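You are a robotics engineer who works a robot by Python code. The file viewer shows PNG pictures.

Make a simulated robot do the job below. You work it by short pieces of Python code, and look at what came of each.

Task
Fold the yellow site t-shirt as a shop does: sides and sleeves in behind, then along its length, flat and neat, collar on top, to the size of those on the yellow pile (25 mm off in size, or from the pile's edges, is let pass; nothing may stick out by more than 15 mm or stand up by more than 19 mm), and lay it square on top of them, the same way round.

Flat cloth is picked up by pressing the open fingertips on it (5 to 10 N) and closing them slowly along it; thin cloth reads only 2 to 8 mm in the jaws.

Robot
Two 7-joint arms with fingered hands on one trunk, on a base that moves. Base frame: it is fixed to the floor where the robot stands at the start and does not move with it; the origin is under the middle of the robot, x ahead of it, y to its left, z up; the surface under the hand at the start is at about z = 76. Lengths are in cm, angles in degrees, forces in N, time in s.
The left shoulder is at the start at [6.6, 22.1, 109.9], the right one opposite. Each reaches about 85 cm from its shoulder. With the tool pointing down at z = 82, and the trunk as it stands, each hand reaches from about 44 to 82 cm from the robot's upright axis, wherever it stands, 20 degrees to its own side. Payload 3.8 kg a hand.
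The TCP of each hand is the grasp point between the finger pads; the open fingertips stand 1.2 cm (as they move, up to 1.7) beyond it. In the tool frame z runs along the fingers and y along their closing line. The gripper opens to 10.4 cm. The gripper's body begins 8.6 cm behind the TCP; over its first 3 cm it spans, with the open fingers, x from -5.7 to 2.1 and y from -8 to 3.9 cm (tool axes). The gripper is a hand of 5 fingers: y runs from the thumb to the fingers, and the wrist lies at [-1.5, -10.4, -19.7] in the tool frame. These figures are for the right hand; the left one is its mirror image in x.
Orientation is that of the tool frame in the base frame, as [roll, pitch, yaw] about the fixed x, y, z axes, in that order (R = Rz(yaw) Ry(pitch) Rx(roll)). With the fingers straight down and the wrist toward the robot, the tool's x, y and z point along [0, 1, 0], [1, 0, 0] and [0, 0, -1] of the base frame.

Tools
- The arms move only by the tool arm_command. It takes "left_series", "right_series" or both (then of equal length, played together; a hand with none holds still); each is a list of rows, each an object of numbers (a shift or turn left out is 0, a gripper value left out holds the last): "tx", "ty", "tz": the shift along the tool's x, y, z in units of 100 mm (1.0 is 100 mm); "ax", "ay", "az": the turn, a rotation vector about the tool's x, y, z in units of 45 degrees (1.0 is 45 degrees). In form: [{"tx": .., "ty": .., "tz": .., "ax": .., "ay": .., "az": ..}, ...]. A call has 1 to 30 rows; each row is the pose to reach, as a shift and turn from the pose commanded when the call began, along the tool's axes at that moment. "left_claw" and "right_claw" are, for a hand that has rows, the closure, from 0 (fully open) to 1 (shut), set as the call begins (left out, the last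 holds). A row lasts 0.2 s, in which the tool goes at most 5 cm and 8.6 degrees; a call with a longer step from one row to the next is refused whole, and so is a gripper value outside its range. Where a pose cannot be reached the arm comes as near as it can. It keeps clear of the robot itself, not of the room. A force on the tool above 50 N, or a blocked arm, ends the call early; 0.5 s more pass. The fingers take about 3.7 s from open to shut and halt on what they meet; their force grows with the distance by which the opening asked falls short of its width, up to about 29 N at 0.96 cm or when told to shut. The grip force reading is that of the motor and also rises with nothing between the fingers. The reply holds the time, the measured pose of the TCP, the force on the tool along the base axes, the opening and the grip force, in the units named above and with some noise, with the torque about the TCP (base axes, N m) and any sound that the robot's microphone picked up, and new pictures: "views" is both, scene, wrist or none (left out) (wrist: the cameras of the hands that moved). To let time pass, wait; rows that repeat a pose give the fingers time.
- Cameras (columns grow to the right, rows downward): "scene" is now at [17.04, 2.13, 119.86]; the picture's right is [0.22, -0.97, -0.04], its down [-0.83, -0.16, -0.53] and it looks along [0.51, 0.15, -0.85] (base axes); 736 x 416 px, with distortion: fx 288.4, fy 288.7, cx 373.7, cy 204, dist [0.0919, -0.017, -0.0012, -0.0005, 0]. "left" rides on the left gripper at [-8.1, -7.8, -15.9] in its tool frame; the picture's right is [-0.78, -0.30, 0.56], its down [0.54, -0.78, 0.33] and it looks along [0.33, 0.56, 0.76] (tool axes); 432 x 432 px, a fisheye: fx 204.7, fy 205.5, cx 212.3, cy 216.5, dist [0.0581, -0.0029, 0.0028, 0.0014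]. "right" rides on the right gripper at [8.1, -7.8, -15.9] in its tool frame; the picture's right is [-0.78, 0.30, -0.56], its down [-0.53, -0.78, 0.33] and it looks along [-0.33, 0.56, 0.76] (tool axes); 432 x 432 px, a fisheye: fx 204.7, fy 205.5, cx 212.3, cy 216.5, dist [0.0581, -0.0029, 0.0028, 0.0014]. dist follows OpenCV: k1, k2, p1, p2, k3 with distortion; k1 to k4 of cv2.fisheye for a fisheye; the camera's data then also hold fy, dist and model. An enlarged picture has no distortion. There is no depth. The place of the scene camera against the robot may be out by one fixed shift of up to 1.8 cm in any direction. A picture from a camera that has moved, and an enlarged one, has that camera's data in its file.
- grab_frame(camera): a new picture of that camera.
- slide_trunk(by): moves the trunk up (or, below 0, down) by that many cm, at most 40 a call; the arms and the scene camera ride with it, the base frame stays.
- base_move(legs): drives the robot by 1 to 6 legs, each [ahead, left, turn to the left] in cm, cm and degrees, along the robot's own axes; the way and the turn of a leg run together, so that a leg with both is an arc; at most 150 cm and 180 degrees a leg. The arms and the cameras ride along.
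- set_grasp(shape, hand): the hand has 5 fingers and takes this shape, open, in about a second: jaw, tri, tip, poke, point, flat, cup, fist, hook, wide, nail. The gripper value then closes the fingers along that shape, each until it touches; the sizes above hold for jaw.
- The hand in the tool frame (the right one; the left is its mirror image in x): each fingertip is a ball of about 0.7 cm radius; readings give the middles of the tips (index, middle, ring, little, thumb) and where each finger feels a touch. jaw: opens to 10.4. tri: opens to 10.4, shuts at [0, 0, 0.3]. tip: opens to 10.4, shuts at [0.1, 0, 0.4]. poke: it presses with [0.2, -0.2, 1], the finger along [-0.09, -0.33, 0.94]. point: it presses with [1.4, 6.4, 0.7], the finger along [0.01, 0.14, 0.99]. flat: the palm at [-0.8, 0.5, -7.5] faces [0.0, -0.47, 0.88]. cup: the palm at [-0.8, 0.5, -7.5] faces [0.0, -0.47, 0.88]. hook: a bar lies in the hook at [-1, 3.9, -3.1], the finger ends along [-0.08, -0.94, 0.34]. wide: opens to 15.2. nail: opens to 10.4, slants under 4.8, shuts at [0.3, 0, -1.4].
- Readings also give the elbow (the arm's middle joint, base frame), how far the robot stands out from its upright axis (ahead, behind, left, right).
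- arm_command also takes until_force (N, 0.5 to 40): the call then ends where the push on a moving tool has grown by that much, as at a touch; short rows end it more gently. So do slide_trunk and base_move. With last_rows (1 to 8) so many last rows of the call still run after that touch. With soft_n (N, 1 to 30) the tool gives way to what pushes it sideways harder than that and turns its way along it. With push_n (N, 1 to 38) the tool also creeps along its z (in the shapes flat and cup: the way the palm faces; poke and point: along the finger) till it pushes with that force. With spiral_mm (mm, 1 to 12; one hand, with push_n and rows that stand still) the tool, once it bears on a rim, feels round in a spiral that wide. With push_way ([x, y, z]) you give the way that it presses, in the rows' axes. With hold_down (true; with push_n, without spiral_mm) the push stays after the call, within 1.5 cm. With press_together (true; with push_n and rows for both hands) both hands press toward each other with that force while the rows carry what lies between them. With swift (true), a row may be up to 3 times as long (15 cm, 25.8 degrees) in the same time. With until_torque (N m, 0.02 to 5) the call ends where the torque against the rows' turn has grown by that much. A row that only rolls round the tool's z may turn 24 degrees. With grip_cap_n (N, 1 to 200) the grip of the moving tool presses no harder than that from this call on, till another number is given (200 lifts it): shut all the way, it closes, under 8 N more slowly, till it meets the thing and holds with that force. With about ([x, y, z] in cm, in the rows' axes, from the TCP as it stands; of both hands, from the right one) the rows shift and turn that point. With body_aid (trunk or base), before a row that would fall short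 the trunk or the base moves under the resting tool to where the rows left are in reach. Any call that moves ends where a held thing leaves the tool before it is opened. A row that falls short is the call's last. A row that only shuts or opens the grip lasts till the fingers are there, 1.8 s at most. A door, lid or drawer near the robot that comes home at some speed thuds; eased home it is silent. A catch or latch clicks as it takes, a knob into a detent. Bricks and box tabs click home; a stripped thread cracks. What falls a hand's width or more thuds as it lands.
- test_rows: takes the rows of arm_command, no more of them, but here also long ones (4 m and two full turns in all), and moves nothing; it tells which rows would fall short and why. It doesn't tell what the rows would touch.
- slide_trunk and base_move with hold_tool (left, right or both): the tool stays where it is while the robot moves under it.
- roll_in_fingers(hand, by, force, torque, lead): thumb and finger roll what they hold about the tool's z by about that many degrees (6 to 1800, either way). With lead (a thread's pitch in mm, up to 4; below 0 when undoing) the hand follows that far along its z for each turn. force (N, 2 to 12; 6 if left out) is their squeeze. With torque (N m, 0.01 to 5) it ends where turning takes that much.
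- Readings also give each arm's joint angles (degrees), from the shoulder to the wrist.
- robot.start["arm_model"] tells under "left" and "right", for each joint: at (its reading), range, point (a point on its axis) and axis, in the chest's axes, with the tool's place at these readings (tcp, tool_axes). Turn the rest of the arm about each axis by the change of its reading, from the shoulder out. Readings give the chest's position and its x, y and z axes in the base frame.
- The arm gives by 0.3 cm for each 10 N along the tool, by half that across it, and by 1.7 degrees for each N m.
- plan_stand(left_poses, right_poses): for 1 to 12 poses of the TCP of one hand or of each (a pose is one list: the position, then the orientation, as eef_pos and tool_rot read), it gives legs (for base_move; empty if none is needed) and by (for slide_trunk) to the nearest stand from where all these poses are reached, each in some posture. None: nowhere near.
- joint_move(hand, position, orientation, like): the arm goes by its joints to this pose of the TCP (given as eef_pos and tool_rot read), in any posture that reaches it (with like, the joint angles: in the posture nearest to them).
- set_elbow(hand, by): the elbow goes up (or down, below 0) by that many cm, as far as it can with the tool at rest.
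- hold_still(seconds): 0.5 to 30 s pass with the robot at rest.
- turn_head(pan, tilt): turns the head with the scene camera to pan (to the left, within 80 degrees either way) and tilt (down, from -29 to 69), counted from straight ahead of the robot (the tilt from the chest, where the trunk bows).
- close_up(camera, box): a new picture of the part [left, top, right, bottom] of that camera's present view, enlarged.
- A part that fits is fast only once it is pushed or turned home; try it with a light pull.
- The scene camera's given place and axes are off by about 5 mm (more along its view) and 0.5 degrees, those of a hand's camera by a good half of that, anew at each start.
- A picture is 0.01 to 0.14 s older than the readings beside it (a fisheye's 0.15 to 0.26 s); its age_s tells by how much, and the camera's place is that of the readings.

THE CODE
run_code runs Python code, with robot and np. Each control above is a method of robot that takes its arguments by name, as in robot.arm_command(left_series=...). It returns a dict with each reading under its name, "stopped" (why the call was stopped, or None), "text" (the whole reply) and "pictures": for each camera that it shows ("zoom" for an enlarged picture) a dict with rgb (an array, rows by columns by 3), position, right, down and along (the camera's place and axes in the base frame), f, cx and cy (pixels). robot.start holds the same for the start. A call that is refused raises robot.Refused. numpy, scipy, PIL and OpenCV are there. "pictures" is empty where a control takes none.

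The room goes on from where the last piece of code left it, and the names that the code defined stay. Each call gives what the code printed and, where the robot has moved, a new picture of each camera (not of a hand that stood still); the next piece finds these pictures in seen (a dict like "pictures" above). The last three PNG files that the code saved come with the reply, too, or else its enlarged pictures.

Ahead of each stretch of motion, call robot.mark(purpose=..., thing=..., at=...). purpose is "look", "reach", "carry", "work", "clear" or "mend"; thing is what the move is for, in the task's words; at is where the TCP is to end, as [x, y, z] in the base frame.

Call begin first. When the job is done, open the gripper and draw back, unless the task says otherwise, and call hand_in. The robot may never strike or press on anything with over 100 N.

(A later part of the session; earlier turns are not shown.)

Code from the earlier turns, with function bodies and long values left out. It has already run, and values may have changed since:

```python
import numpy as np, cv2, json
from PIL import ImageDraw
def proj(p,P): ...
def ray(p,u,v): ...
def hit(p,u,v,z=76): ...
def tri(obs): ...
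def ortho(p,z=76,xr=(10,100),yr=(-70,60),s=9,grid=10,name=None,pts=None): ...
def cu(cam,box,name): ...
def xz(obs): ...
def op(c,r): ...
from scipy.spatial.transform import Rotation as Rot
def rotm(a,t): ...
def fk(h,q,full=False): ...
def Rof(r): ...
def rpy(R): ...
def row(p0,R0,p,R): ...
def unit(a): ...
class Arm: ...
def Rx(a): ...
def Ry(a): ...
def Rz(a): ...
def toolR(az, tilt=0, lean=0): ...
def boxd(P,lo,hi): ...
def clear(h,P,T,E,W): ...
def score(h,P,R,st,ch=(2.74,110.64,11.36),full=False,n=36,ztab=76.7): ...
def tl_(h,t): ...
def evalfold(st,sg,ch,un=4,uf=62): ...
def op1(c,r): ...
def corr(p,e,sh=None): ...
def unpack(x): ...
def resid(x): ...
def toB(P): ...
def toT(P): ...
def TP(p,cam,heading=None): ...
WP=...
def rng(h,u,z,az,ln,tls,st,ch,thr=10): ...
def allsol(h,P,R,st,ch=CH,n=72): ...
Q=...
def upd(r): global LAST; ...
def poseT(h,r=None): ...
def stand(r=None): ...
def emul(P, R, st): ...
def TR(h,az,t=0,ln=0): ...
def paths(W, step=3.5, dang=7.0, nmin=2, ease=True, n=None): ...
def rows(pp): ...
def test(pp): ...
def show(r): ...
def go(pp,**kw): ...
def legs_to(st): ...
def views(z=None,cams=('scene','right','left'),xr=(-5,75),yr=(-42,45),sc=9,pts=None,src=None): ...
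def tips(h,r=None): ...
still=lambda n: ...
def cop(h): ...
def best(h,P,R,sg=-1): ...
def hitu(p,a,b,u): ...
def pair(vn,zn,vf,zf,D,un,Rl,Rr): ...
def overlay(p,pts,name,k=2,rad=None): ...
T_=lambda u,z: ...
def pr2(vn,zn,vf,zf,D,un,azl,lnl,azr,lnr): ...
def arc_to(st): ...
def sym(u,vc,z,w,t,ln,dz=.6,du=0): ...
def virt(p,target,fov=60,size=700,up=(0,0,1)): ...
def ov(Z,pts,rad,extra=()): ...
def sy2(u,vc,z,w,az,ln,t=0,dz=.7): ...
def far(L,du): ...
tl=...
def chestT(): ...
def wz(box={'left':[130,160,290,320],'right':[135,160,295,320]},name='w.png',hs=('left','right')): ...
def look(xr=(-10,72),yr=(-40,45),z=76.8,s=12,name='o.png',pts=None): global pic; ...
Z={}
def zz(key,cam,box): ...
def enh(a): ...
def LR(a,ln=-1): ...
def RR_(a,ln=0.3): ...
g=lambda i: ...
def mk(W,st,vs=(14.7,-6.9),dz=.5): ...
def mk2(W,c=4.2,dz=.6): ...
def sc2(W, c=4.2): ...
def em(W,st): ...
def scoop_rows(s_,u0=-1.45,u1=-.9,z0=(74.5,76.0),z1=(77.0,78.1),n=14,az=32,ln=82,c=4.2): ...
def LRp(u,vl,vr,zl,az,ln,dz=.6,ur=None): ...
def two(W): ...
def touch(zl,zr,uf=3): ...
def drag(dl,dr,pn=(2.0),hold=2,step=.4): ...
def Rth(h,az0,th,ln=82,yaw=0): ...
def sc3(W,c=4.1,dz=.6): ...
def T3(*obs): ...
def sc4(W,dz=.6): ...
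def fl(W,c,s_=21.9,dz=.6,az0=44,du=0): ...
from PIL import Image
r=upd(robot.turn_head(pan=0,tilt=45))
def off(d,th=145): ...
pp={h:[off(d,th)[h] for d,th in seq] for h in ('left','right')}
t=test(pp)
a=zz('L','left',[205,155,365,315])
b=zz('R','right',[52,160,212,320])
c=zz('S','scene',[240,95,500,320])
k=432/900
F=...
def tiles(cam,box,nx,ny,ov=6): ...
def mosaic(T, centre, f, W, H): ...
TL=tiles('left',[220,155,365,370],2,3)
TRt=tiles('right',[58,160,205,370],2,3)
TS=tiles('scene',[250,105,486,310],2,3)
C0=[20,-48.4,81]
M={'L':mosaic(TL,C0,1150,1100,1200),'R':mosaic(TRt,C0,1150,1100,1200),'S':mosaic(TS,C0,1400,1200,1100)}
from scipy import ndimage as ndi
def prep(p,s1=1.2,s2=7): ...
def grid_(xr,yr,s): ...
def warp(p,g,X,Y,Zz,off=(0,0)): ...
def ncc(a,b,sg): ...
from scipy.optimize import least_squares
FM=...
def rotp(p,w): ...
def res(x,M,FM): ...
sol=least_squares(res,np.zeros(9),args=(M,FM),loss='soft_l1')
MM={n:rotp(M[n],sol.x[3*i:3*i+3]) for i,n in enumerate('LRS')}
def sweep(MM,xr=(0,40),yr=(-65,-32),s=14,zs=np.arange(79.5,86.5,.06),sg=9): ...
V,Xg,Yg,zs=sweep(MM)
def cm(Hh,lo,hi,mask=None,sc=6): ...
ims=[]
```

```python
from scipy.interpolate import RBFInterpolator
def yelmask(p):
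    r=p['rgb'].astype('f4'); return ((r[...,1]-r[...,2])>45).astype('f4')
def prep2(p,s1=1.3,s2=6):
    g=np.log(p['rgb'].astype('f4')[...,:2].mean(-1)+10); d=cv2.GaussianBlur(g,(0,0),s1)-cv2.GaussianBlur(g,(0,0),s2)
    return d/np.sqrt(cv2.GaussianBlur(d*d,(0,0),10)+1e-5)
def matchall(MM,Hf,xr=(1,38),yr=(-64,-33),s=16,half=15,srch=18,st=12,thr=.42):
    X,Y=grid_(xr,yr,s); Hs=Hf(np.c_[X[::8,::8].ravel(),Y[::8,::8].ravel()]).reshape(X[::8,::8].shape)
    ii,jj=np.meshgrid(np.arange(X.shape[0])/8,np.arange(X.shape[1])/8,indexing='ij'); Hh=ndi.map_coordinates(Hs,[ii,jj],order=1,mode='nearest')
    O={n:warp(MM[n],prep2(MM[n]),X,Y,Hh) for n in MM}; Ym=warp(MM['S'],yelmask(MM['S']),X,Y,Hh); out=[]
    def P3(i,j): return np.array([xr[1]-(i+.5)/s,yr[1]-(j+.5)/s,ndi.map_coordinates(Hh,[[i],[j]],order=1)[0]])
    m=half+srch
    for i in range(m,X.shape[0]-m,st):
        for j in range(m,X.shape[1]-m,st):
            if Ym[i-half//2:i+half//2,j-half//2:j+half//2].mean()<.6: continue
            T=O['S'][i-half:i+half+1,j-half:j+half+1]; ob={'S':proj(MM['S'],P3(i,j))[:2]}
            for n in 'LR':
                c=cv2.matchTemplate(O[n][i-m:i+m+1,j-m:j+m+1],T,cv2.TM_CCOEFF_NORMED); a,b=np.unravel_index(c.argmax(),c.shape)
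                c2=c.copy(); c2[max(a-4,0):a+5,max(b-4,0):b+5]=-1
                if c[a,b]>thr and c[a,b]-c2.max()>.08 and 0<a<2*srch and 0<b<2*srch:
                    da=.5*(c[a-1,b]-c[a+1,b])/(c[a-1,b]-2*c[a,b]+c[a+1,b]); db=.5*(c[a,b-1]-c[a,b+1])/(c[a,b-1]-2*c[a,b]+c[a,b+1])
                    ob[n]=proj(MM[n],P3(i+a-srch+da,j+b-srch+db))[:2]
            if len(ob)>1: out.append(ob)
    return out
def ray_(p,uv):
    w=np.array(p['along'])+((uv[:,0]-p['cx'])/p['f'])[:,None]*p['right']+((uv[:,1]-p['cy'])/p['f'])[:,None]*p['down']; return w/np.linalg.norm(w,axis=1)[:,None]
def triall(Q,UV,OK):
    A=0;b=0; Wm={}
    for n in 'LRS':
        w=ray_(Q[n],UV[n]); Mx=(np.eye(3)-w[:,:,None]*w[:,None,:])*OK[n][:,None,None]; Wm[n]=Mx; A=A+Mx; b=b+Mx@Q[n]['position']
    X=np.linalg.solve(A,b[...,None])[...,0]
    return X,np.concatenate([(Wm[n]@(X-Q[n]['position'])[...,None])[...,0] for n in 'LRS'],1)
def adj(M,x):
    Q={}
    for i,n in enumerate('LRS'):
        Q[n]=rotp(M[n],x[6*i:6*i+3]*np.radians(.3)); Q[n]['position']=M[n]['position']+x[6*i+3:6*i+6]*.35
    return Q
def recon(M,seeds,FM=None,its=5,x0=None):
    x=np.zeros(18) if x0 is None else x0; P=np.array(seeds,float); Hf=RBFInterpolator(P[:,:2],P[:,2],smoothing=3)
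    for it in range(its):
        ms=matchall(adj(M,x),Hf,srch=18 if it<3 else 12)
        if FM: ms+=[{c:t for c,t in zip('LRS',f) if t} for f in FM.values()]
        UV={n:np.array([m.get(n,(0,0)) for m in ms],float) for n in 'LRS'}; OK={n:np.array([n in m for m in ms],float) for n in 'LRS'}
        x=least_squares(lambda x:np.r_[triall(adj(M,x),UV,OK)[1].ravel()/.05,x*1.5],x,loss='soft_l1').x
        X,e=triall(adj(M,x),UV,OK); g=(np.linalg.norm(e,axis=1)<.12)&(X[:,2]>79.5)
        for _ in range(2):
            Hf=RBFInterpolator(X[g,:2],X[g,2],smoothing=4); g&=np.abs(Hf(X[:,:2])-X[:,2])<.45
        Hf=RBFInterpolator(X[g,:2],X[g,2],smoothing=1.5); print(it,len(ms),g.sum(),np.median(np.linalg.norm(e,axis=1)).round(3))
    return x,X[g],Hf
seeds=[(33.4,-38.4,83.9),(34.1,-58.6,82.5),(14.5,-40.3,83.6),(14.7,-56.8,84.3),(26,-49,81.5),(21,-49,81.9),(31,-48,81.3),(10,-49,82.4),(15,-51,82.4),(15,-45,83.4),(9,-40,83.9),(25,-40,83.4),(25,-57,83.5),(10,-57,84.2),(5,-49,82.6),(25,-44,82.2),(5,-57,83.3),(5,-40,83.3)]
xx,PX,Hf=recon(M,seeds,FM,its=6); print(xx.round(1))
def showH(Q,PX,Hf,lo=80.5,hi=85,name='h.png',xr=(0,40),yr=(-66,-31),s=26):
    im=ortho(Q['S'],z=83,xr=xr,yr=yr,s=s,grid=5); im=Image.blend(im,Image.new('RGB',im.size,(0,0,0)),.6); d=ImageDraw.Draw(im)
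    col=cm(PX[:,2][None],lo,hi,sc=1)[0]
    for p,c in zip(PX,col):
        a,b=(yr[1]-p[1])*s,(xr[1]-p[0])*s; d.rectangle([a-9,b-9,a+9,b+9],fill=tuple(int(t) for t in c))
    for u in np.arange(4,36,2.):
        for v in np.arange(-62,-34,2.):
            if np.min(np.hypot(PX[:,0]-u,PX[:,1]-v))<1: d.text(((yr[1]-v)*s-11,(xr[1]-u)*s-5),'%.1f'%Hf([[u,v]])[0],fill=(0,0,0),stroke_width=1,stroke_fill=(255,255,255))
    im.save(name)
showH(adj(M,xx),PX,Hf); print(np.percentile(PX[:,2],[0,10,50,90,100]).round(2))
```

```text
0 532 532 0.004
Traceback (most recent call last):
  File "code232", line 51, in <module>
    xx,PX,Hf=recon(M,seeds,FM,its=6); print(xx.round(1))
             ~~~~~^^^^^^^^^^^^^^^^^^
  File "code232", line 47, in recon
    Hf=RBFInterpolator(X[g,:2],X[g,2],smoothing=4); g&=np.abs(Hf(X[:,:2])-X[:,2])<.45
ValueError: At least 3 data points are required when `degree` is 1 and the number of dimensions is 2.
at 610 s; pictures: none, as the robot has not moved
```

```python
def recon(M,seeds,FM=None,its=5,x0=None):
    x=np.zeros(18) if x0 is None else x0; P=np.array(seeds,float); Hf=RBFInterpolator(P[:,:2],P[:,2],smoothing=3)
    for it in range(its):
        ms=matchall(adj(M,x),Hf,srch=18 if it<3 else 12)
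        if FM: ms+=[{c:t for c,t in zip('LRS',f) if t} for f in FM.values()]
        UV={n:np.array([m.get(n,(0,0)) for m in ms],float) for n in 'LRS'}; OK={n:np.array([n in m for m in ms],float) for n in 'LRS'}
        def rs(x):
            e=triall(adj(M,x),UV,OK)[1].ravel()/.05; return np.r_[np.sign(e)*np.sqrt(np.log1p(e*e)),x*3]
        x=least_squares(rs,x,bounds=(-3,3)).x
        X,e=triall(adj(M,x),UV,OK); g=(np.linalg.norm(e,axis=1)<.12)&(X[:,2]>79.5)
        for _ in range(2):
            Hf=RBFInterpolator(X[g,:2],X[g,2],smoothing=4); g&=np.abs(Hf(X[:,:2])-X[:,2])<.45
        Hf=RBFInterpolator(X[g,:2],X[g,2],smoothing=1.5); print(it,len(ms),g.sum(),np.median(np.linalg.norm(e,axis=1)).round(3))
    return x,X[g],Hf
xx,PX,Hf=recon(M,seeds,FM,its=6); print(xx.round(1))
showH(adj(M,xx),PX,Hf); print(np.percentile(PX[:,2],[0,10,50,90,100]).round(2))
Q=adj(M,xx)
for n,f in FM.items(): print(n,tri([(Q[c],*t) for c,t in zip('LRS',f) if t])[0].round(1))
```

```text
0 532 474 0.017
1 688 657 0.012
2 772 744 0.009
3 815 798 0.009
4 844 830 0.009
5 853 840 0.009
[-1.8 -0.6 -0.6  0.4 -0.1  0.9  0.4  1.1  0.7 -0.2  0.5 -0.8  0.6 -0.4 -0.1 -0.2 -0.4 -0.1]
Traceback (most recent call last):
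  File "code233", line 16, in <module>
    showH(adj(M,xx),PX,Hf); print(np.percentile(PX[:,2],[0,10,50,90,100]).round(2))
    ^^^^^
NameError: name 'showH' is not defined
at 610 s; pictures: none, as the robot has not moved
```

```python
def showH(Q,PX,Hf,lo=80.5,hi=85,name='h.png',xr=(0,40),yr=(-66,-31),s=26):
    im=ortho(Q['S'],z=83,xr=xr,yr=yr,s=s,grid=5); im=Image.blend(im,Image.new('RGB',im.size,(0,0,0)),.6); d=ImageDraw.Draw(im)
    col=cm(PX[:,2][None],lo,hi,sc=1)[0]
    for p,c in zip(PX,col):
        a,b=(yr[1]-p[1])*s,(xr[1]-p[0])*s; d.rectangle([a-9,b-9,a+9,b+9],fill=tuple(int(t) for t in c))
    for u in np.arange(4,36,2.):
        for v in np.arange(-62,-34,2.):
            if np.min(np.hypot(PX[:,0]-u,PX[:,1]-v))<1: d.text(((yr[1]-v)*s-11,(xr[1]-u)*s-5),'%.1f'%Hf([[u,v]])[0],fill=(0,0,0),stroke_width=1,stroke_fill=(255,255,255))
    im.save(name)
Q=adj(M,xx); showH(Q,PX,Hf); print(np.percentile(PX[:,2],[0,10,50,90,100]).round(2))
for n,f in FM.items(): print(n,tri([(Q[c],*t) for c,t in zip('LRS',f) if t])[0].round(1))
```

```text
[81.03 81.96 83.2  83.97 84.87]
Ltip [ 35.5 -41.3  82.3]
Rtip [ 36.3 -55.2  82.1]
Lstripe [ 33.3 -38.8  84.2]
Rstripe [ 34.  -58.8  82.8]
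pLtip [ 38.1 -41.   78.4]
pRtip [ 38.7 -55.6  78.4]
Afoot [ 14.5 -40.6  83.9]
Tfoot [ 15.  -57.   84.7]
at 610 s; pictures: h.png
```

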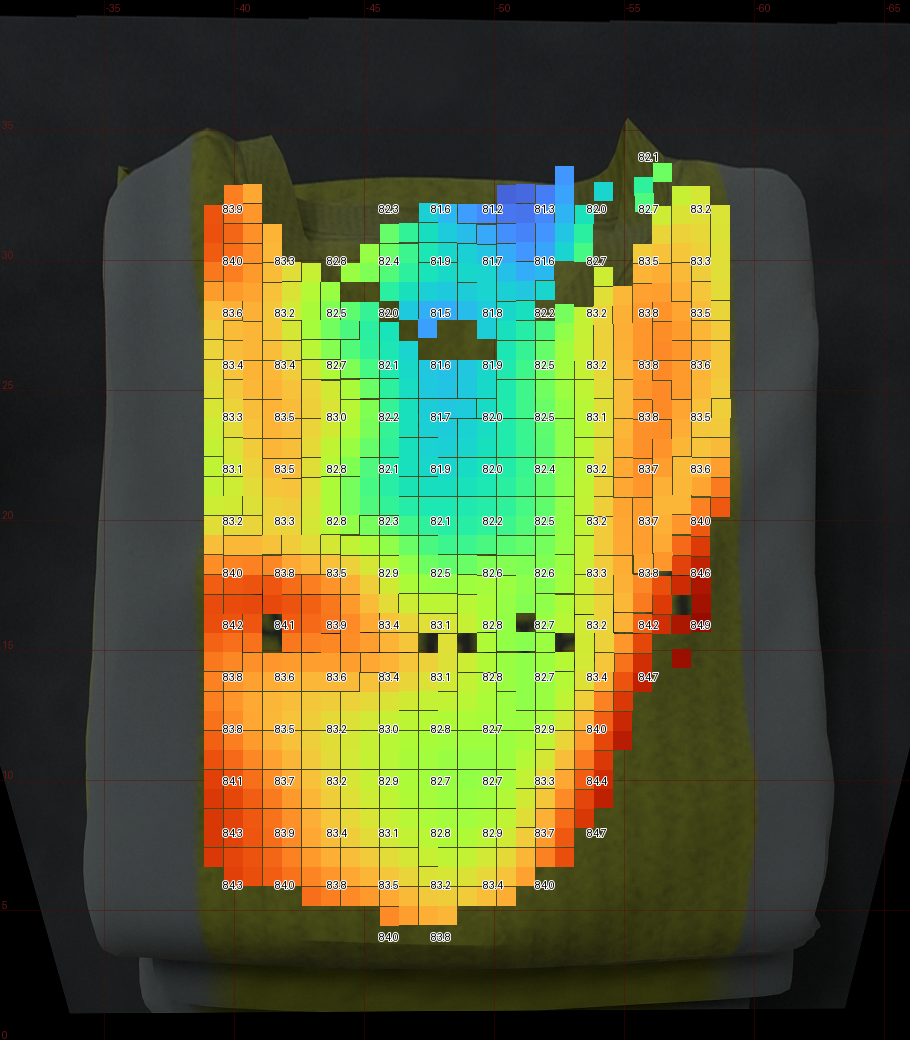

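```python
def grow(Q,PX,extra,its=3):
    P=np.r_[PX,np.array(extra,float)] if len(extra) else PX
    Hf=RBFInterpolator(P[:,:2],P[:,2],smoothing=1.5)
    for it in range(its):
        ms=matchall(Q,Hf,srch=20,xr=(0,38.75),yr=(-64.5,-33),thr=.38)
        UV={n:np.array([m.get(n,(0,0)) for m in ms],float) for n in 'LRS'}; OK={n:np.array([n in m for m in ms],float) for n in 'LRS'}
        X,e=triall(Q,UV,OK); g=(np.linalg.norm(e,axis=1)<.06)&(X[:,2]>79.5)
        for _ in range(2):
            Hf=RBFInterpolator(X[g,:2],X[g,2],smoothing=2); g&=np.abs(Hf(X[:,:2])-X[:,2])<.45
        Hf=RBFInterpolator(X[g,:2],X[g,2],smoothing=1.); print(len(ms),g.sum())
    return X[g],Hf
PX2,Hf2=grow(Q,PX,[(12,-57.5,85),(9,-57.5,85.1),(6,-57,84.8),(12,-59.5,84.7),(9,-59.5,84.8),(6,-59.5,84.4),(16,-59.5,84.6),(3.5,-56,83.8),(3.5,-42,83.6)],its=4)
showH(Q,PX2,Hf2,hi=85.6); print(np.percentile(PX2[:,2],[0,10,50,90,100]).round(2))
# table height from its mottled surface
X,Y=grid_((40,52),(-58,-38),8)
raw={'L':TP(robot.grab_frame(camera='left')['pictures']['left'],'left'),'R':TP(robot.grab_frame(camera='right')['pictures']['right'],'right')}
for n,i in(('L',0),('R',1)): raw[n]=rotp(raw[n],xx[6*i:6*i+3]*np.radians(.3)); raw[n]['position']=raw[n]['position']+xx[6*i+3:6*i+6]*.35
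g={n:prep(raw[n],1,6) for n in raw}; zt=np.arange(75,78.5,.1); c=[np.corrcoef(warp(raw['L'],g['L'],X,Y,z).ravel(),warp(raw['R'],g['R'],X,Y,z).ravel())[0,1] for z in zt]; print('table',zt[np.argmax(c)],max(c))
```

```text
856 830
887 859
892 868
890 869
[81.   82.02 83.26 84.19 84.74]
table 75.0 0.10928319891060585
at 610 s; pictures: h.png
```

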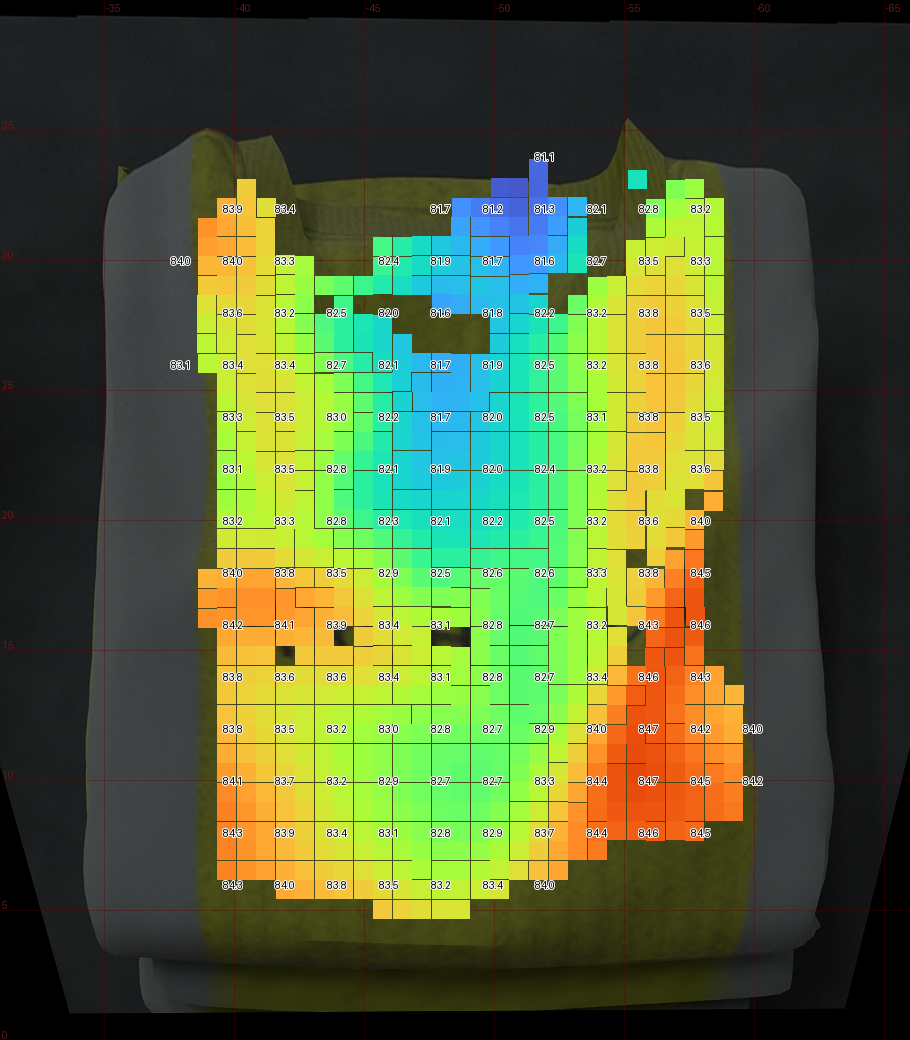

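```python
def adj1(p,i,x):
    q=rotp(p,x[6*i:6*i+3]*np.radians(.3)); q['position']=p['position']+x[6*i+3:6*i+6]*.35; return q
TS2=tiles('scene',[250,250,486,326],3,1); N_=adj1(mosaic(TS2,[2.5,-48.4,80],1600,1500,420),2,xx)
Image.fromarray(N_['rgb']).save('n.png')
oL=ortho(Q['L'],z=79.5,xr=(26,42),yr=(-66,-31),s=40,grid=1); oR=ortho(Q['R'],z=79.5,xr=(26,42),yr=(-66,-31),s=40,grid=1)
Image.fromarray(np.vstack([np.array(oL),np.array(oR)])).save('o.png')
for n,l,r_ in [('pile L shoulder corner',(122,238),None),('hem R corner',(786,165),(934,219)),('pile R shoulder',(757,135),(965,183)),('hem L corner',(205,205),(268,157)),('my R shoulder',(812,189),(916,285)),('my L shoulder',(218,372),(252,228))]:
    if r_: print(n,*tri([(Q['L'],*l),(Q['R'],*r_)]))
    else: print(n,hit(Q['L'],*l,z=79))
```

```text
pile L shoulder corner [ 34.07755167 -35.11794306  79.        ]
hem R corner [ 34.42406759 -62.01653746  80.9205128 ] [0.12, 0.12]
pile R shoulder [ 35.2060559  -61.96394951  79.50311801] [0.07, 0.07]
hem L corner [ 34.88170016 -35.63765209  82.20303923] [0.33, 0.33]
my R shoulder [ 33.41160988 -62.38018777  82.04857134] [0.1, 0.1]
my L shoulder [ 31.84265004 -34.92859322  83.07524858] [0.22, 0.22]
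at 610 s; pictures: n.png, o.png
```

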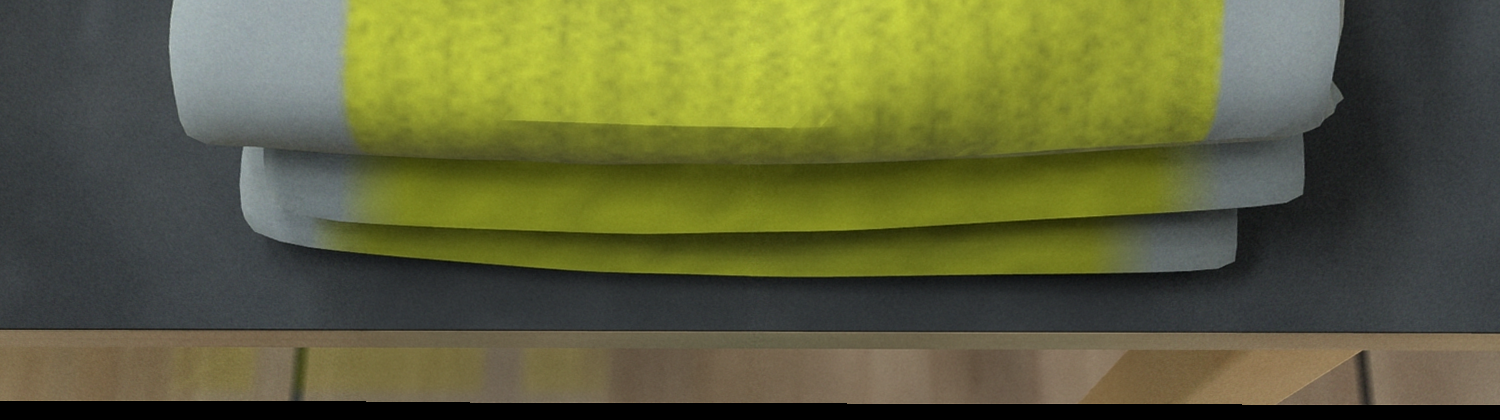

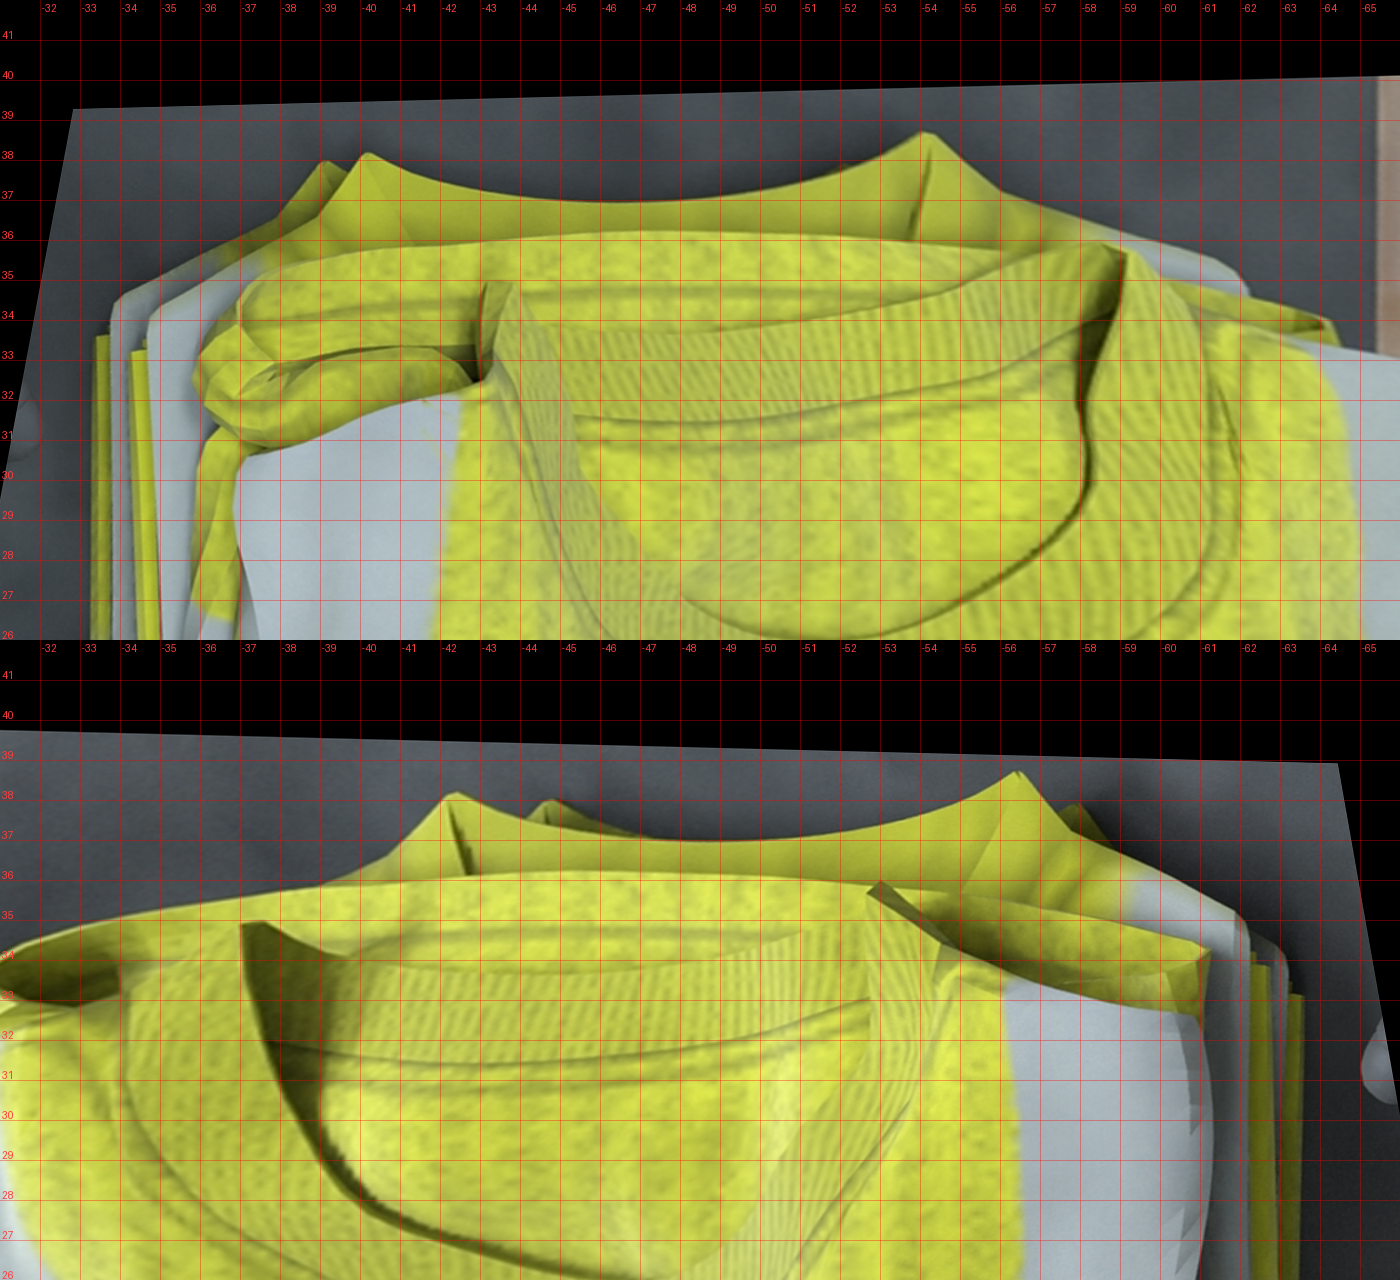

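```python
for n,pts,z in [('mine',[(190,136),(350,152),(700,165),(1000,156),(1210,143),(1320,127)],81.8),('mine sides',[(169,40),(1343,10)],83),('pile top',[(263,160),(290,210),(400,222),(700,233),(1000,221),(1290,203),(1305,170)],79.3),('pile low',[(240,190),(255,232),(400,256),(800,277),(1100,274),(1225,268),(1237,240)],77.4),('table edge',[(100,329),(1400,332)],76.5)]:
    print(n,[tuple(hit(N_,*p,z=z)[:2].round(1).tolist()) for p in pts])
print(Q['S']['position'])
for n in 'LR': print(n,Q[n]['position'])
print('L corner',hit(Q['L'],290,1150,z=83),hit(Q['L'],290,1150,z=82), 'pile', hit(Q['L'],205,1083,z=77.5))
print(tri([(Q['L'],295,1149),(Q['S'],80,1005)]),tri([(Q['R'],832,1129),(Q['S'],1110,1003)]))
```

```text
mine [(3.9, -34.6), (3.4, -38.6), (3.1, -47.3), (3.3, -54.6), (3.7, -59.7), (4.1, -62.4)]
mine sides [(5.9, -34.2), (6.6, -62.8)]
pile top [(4.1, -35.6), (2.7, -36.4), (2.4, -39.3), (2.1, -47.1), (2.4, -54.8), (2.9, -62.3), (3.8, -62.7)]
pile low [(3.9, -34.3), (2.7, -34.9), (2.0, -38.9), (1.4, -49.7), (1.5, -57.7), (1.7, -61.0), (2.5, -61.4)]
table edge [(0.2, -30.6), (0.2, -65.7)]
[ -9.60952023 -49.62144709 118.76831684]
L [ 39.54859591 -20.80622817 106.78688701]
R [ 39.80522296 -75.73842449 106.28488445]
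L corner [  4.31287948 -34.7271128   83.        ] [  2.83157104 -35.31234636  82.        ] pile [  3.02242342 -34.68279432  77.5       ]
(array([  3.58804215, -35.06805481,  82.64479855]), [0.09, 0.09]) (array([  4.01690089, -62.26142878,  81.84774389]), [0.06, 0.06])
at 610 s; pictures: none, as the robot has not moved
```

```python
for su in (-42,-39,-36):
    st=(su,-48.5,0)
    for az,ln in ((25,65),(35,65),(44,65),(35,55)):
        print(su,az,ln,[round(float(score('right',[u,-57.5,83],TR('right',az,0,ln),st)),0) for u in (-2,1,5)],end=' | ')
    print([round(float(score('right',[u,-59,83],TR('right',33,0,20),st)),0) for u in (28,33,37)])
```

```text
-42 25 65 [13.0, 16.0, 21.0] | -42 35 65 [15.0, 19.0, 24.0] | -42 44 65 [18.0, 22.0, 28.0] | -42 35 55 [8.0, 12.0, 18.0] | [63.0, 44.0, 23.0]
-39 25 65 [11.0, 13.0, 17.0] | -39 35 65 [12.0, 15.0, 20.0] | -39 44 65 [15.0, 18.0, 23.0] | -39 35 55 [5.0, 8.0, 13.0] | [56.0, 56.0, 40.0]
-36 25 65 [9.0, 11.0, 14.0] | -36 35 65 [10.0, 12.0, 16.0] | -36 44 65 [12.0, 15.0, 19.0] | -36 35 55 [2.0, 5.0, 9.0] | [48.0, 62.0, 52.0]
at 610 s; pictures: none, as the robot has not moved
```

```python
robot.mark(purpose='mend',thing='yellow site t-shirt',at=toB([0,-39.5,83.2]).tolist())
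r=upd(robot.base_move(legs=arc_to((-41.3,-48.5,0.)))); show(r)
RWL,RWR=TR('left',-38,0,65),TR('right',38,0,65)
def thumb_off(h):
    P,R=poseT(h); return R.T@(tips(h)[4]-P)
tl,tr_=thumb_off('left'),thumb_off('right'); print(tl.round(2),tr_.round(2))
def WP(u,z,vl=-39.3,vr=-57.7,dz=.6,ur=None):
    return ((np.array([u,vl,z])-RWL@tl,RWL),(np.array([u if ur is None else ur,vr,z+dz])-RWR@tr_,RWR))
mid=lambda u,s,z,th:((np.array([u,-48.5+s,z]),Rth('left',44,th)),(np.array([u,-48.5-s,z+.6]),Rth('right',44,th)))
pp=paths(two([mid(12,20,92,90),mid(3,15,90,45),WP(-1.5,82.2),WP(0.8,81.0)]),step=3.,dang=7)
t=test(pp); print(t,len(pp['left'])); print(WP(.8,81)[0][0],WP(.8,81)[1][0])
```

```text
t 612.4 stopped: None stand [-41.  -48.7   0.7] chest 110.83
  left [ 19.08 -26.98  88.86] z-axis [-0.56 -0.69 -0.46] F [ 0.7  0.3 -0.1] gap 3.33 grip 0.1 q [ 78.  34. -46.  47.  93. -96.  34.]
  right [ 19.06 -70.59  89.49] z-axis [-0.56  0.69 -0.46] F [ 0.5 -0.6  0.5] gap 3.42 grip 0.1 q [ 80.  37. -52.  48.  98. -94.  34.]
Traceback (most recent call last):
  File "code239", line 2, in <module>
    r=upd(robot.base_move(legs=arc_to((-41.3,-48.5,0.)))); show(r)
                                                           ~~~~^^^
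  File "code16", line 36, in show
    known=set(s.keys())
              ^^^^^^
AttributeError: 'tuple' object has no attribute 'keys'
at 612 s; pictures: scene, right, left
```

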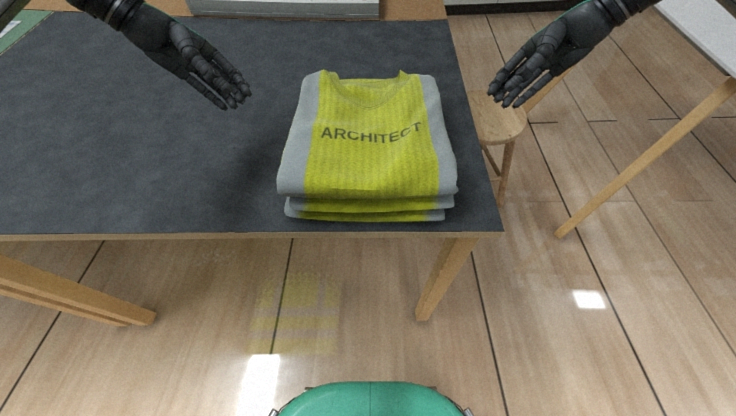

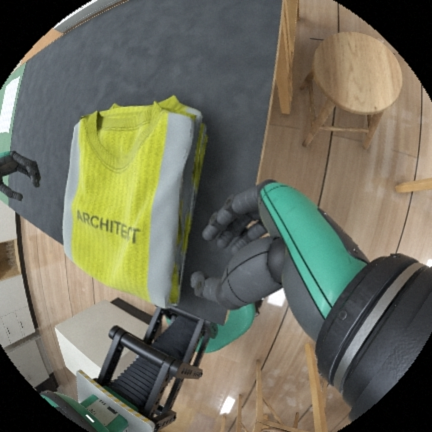

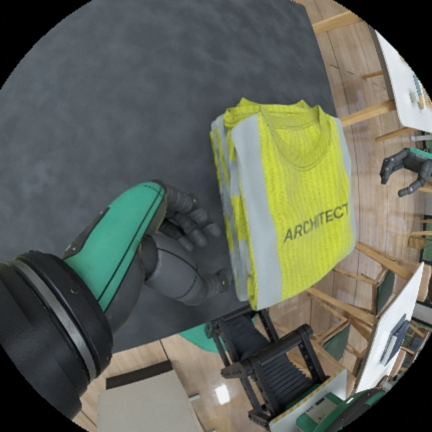

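```python
s=robot.start
import types
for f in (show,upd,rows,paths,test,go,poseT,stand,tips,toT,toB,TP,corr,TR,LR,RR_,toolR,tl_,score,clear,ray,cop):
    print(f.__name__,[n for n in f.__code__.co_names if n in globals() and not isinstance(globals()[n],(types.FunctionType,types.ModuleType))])
a=zz('L2','left',[222,250,294,322]); b=zz('R2','right',[130,246,202,318])
Image.fromarray(np.hstack([a,b])).resize((1600,800),Image.LANCZOS).save('w.png')
a=zz('L3','left',[200,85,370,320]); b=zz('R3','right',[55,85,225,320])
Image.fromarray(np.hstack([a,b])).resize((1800,900),Image.LANCZOS).save('w2.png')
```

```text
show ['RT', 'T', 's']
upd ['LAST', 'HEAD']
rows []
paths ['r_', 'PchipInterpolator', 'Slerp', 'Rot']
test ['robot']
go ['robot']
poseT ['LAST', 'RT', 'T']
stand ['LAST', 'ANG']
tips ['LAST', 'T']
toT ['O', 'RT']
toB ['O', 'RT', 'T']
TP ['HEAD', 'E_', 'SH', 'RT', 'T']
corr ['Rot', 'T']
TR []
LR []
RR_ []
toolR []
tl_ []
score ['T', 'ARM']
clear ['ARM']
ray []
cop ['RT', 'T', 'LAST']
at 612 s; pictures: w.png, w2.png
```

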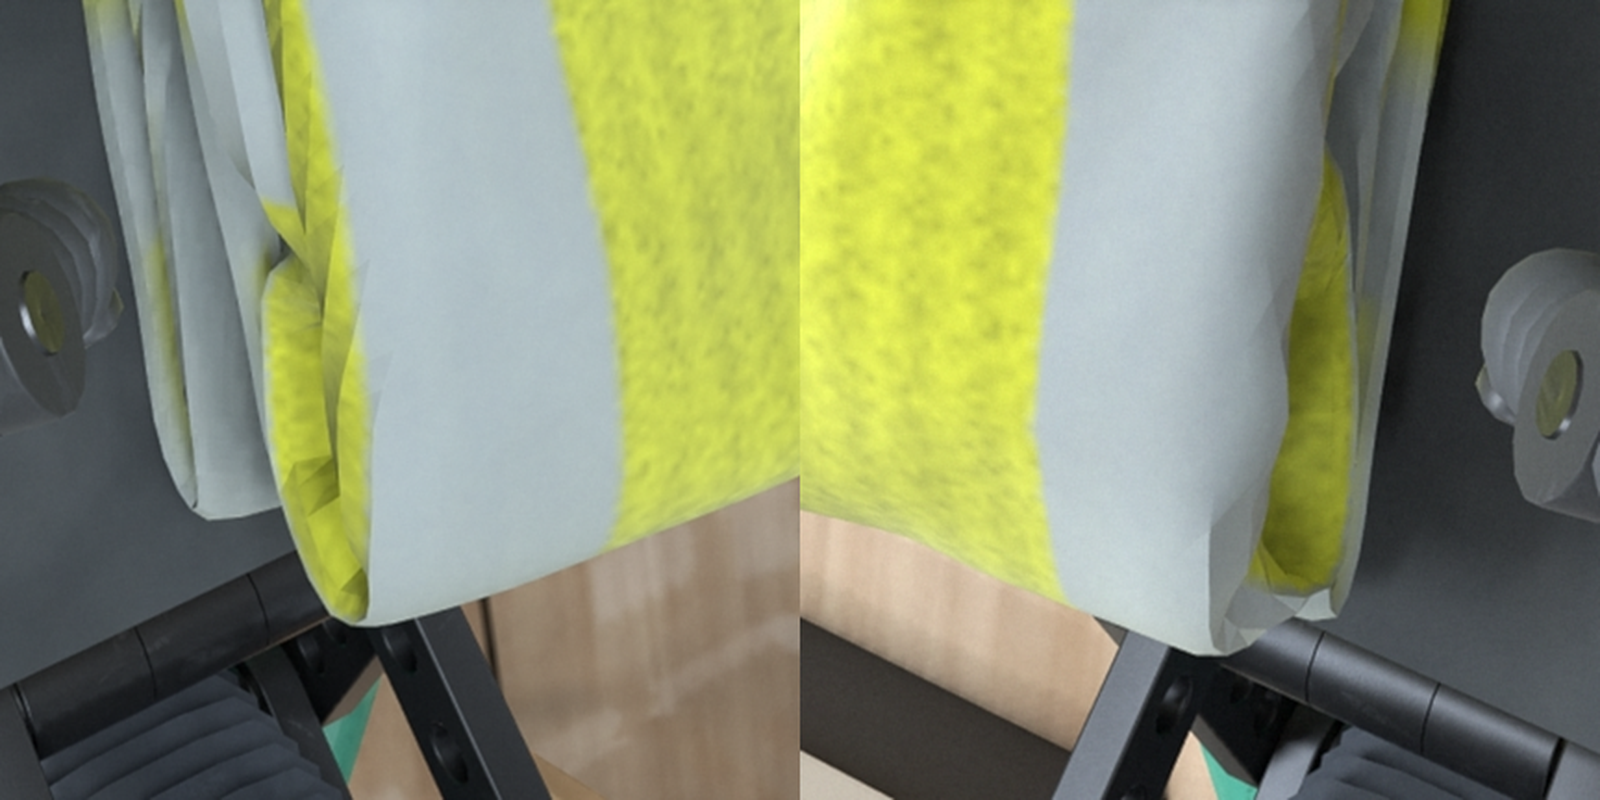

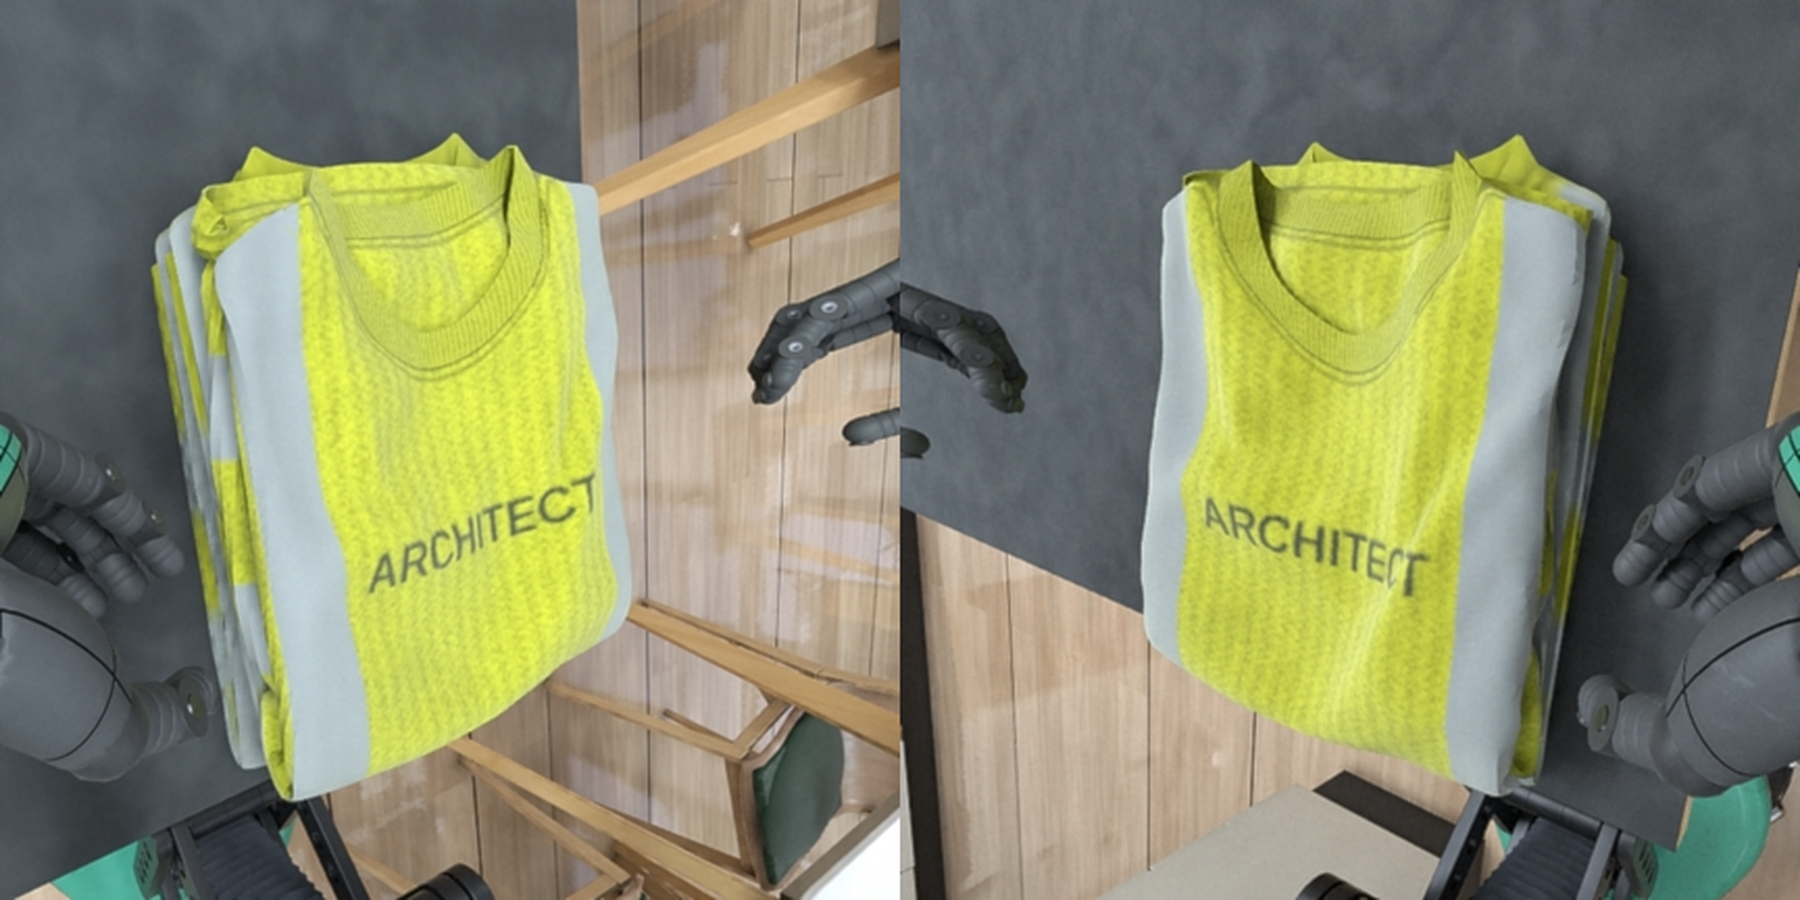

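```python
RWL,RWR=TR('left',-38,0,65),TR('right',38,0,65)
def thumb_off(h):
    P,R=poseT(h); return R.T@(tips(h)[4]-P)
thL,thR=thumb_off('left'),thumb_off('right'); print(thL.round(2),thR.round(2))
def WP(u,z,vl=-39.3,vr=-57.7,dz=.6,ur=None):
    return ((np.array([u,vl,z])-RWL@thL,RWL),(np.array([u if ur is None else ur,vr,z+dz])-RWR@thR,RWR))
mid_=lambda u,s_,z,th:((np.array([u,-48.5+s_,z]),Rth('left',44,th)),(np.array([u,-48.5-s_,z+.6]),Rth('right',44,th)))
pp=paths(two([mid_(12,20,92,90),mid_(2,15,89.5,45),WP(-2,82.0),WP(0.3,81.0)]),step=3.,dang=7)
t=test(pp); print(t,len(pp['left'])); print(WP(.3,81)[0][0],WP(.3,81)[1][0])
for i in range(0,len(pp['left']),2):
    P,R=pp['left'][i]; print(P.round(1),'thumb',(P+R@thL).round(1),'fingers',(P+R@[1,2.4,.3]).round(1),'wrist',(P+R@[1.5,-10.4,-19.7]).round(0),'cam',(P+R@[-8.1,-7.8,-15.9]).round(0))
```

```text
[-0.04 -2.43  0.32] [ 0.05 -2.38  0.28]
every row is in reach 20
[  0.90534616 -39.72218753  83.33756577] [  0.9234186  -57.27638292  83.87534565]
[ 18.6 -27.   89.2] thumb [ 16.7 -27.   90.8] fingers [ 19.8 -26.7  86.9] wrist [ 21. -11. 105.] cam [ 25. -21. 107.]
[ 16.7 -27.3  90.7] thumb [ 14.5 -27.3  91.7] fingers [ 18.3 -27.   88.6] wrist [ 16. -12. 107.] cam [ 19. -21. 109.]
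[ 14.2 -27.9  91.7] thumb [ 11.8 -27.9  92.2] fingers [ 16.3 -27.6  90.1] wrist [ 10. -12. 107.] cam [ 12. -22. 110.]
[ 11.6 -28.6  92. ] thumb [  9.1 -28.6  92. ] fingers [ 14.  -28.3  90.9] wrist [  4. -13. 106.] cam [  5. -23. 110.]
[  8.4 -29.8  91.6] thumb [  6.  -29.8  91. ] fingers [ 10.9 -29.5  91.1] wrist [ -3. -14. 103.] cam [ -2. -24. 107.]
[  5.  -31.4  90.7] thumb [  2.8 -31.4  89.6] fingers [  7.6 -31.1  90.9] wrist [ -9. -16.  99.] cam [ -9. -26. 103.]
[  2.3 -33.2  89.7] thumb [  0.4 -33.3  88. ] fingers [  4.8 -33.   90.4] wrist [-13. -18.  95.] cam [-14. -27.  99.]
[  0.4 -35.9  88.1] thumb [ -1.  -35.8  86.1] fingers [  2.6 -35.7  89.4] wrist [-16. -21.  91.] cam [-17. -31.  94.]
[ -1.1 -38.9  85.8] thumb [ -2.  -38.6  83.6] fingers [  0.8 -38.8  87.6] wrist [-18. -24.  86.] cam [-20. -34.  88.]
[ -0.5 -39.7  83.8] thumb [ -1.1 -39.3  81.5] fingers [  1.1 -39.7  85.9] wrist [-17. -25.  83.] cam [-19. -35.  83.]
at 612 s; pictures: scene
```

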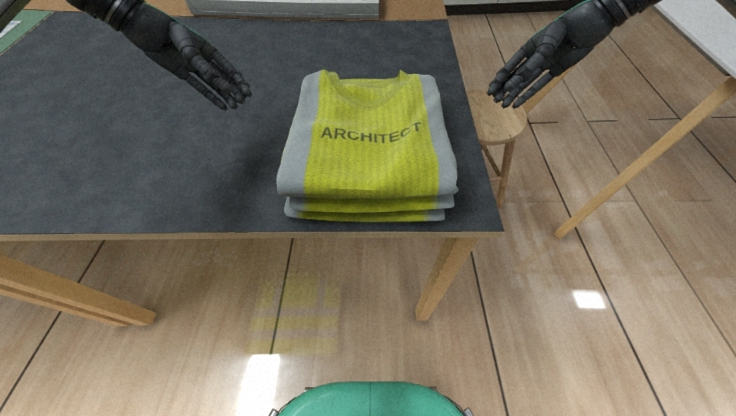

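```python
assert 'every row' in t
go(pp,until_force=None) if False else go(pp)
wz(box={'left':[140,150,300,310],'right':[125,150,285,310]})
print(tips('left').round(1),tips('right').round(1))
```

```text
t 617.7 stopped: None stand [-40.9 -48.7   0.7] chest 110.8
  left [  0.88 -39.69  83.33] z-axis [ 0.72 -0.56 -0.42] F [ 1.2  0.3 -0.9] gap 3.33 grip 0.0 q [ -9.  55. -28. 126.  48.  27. -17.]
  right [  0.93 -57.24  83.87] z-axis [ 0.71  0.56 -0.42] F [-0.4 -0.8  0.3] gap 3.42 grip 0.1 q [ -23.   12.   -2.  127.  120.  -30. -108.]
   left joints allow a turn about the tool's z of : [200.0, -40.0]
   right joints allow a turn about the tool's z of : [80.0, -200.0]
[[  1.6 -40.9  85.3]
 [  2.6 -39.6  85.2]
 [  3.3 -38.2  85.5]
 [  3.4 -36.4  86.1]
 [  0.3 -39.3  81. ]] [[  1.5 -55.9  85.7]
 [  2.7 -57.3  85.7]
 [  3.5 -58.9  85.9]
 [  3.5 -60.6  86.6]
 [  0.3 -57.7  81.6]]
at 618 s; pictures: scene, right, left, w.png
```

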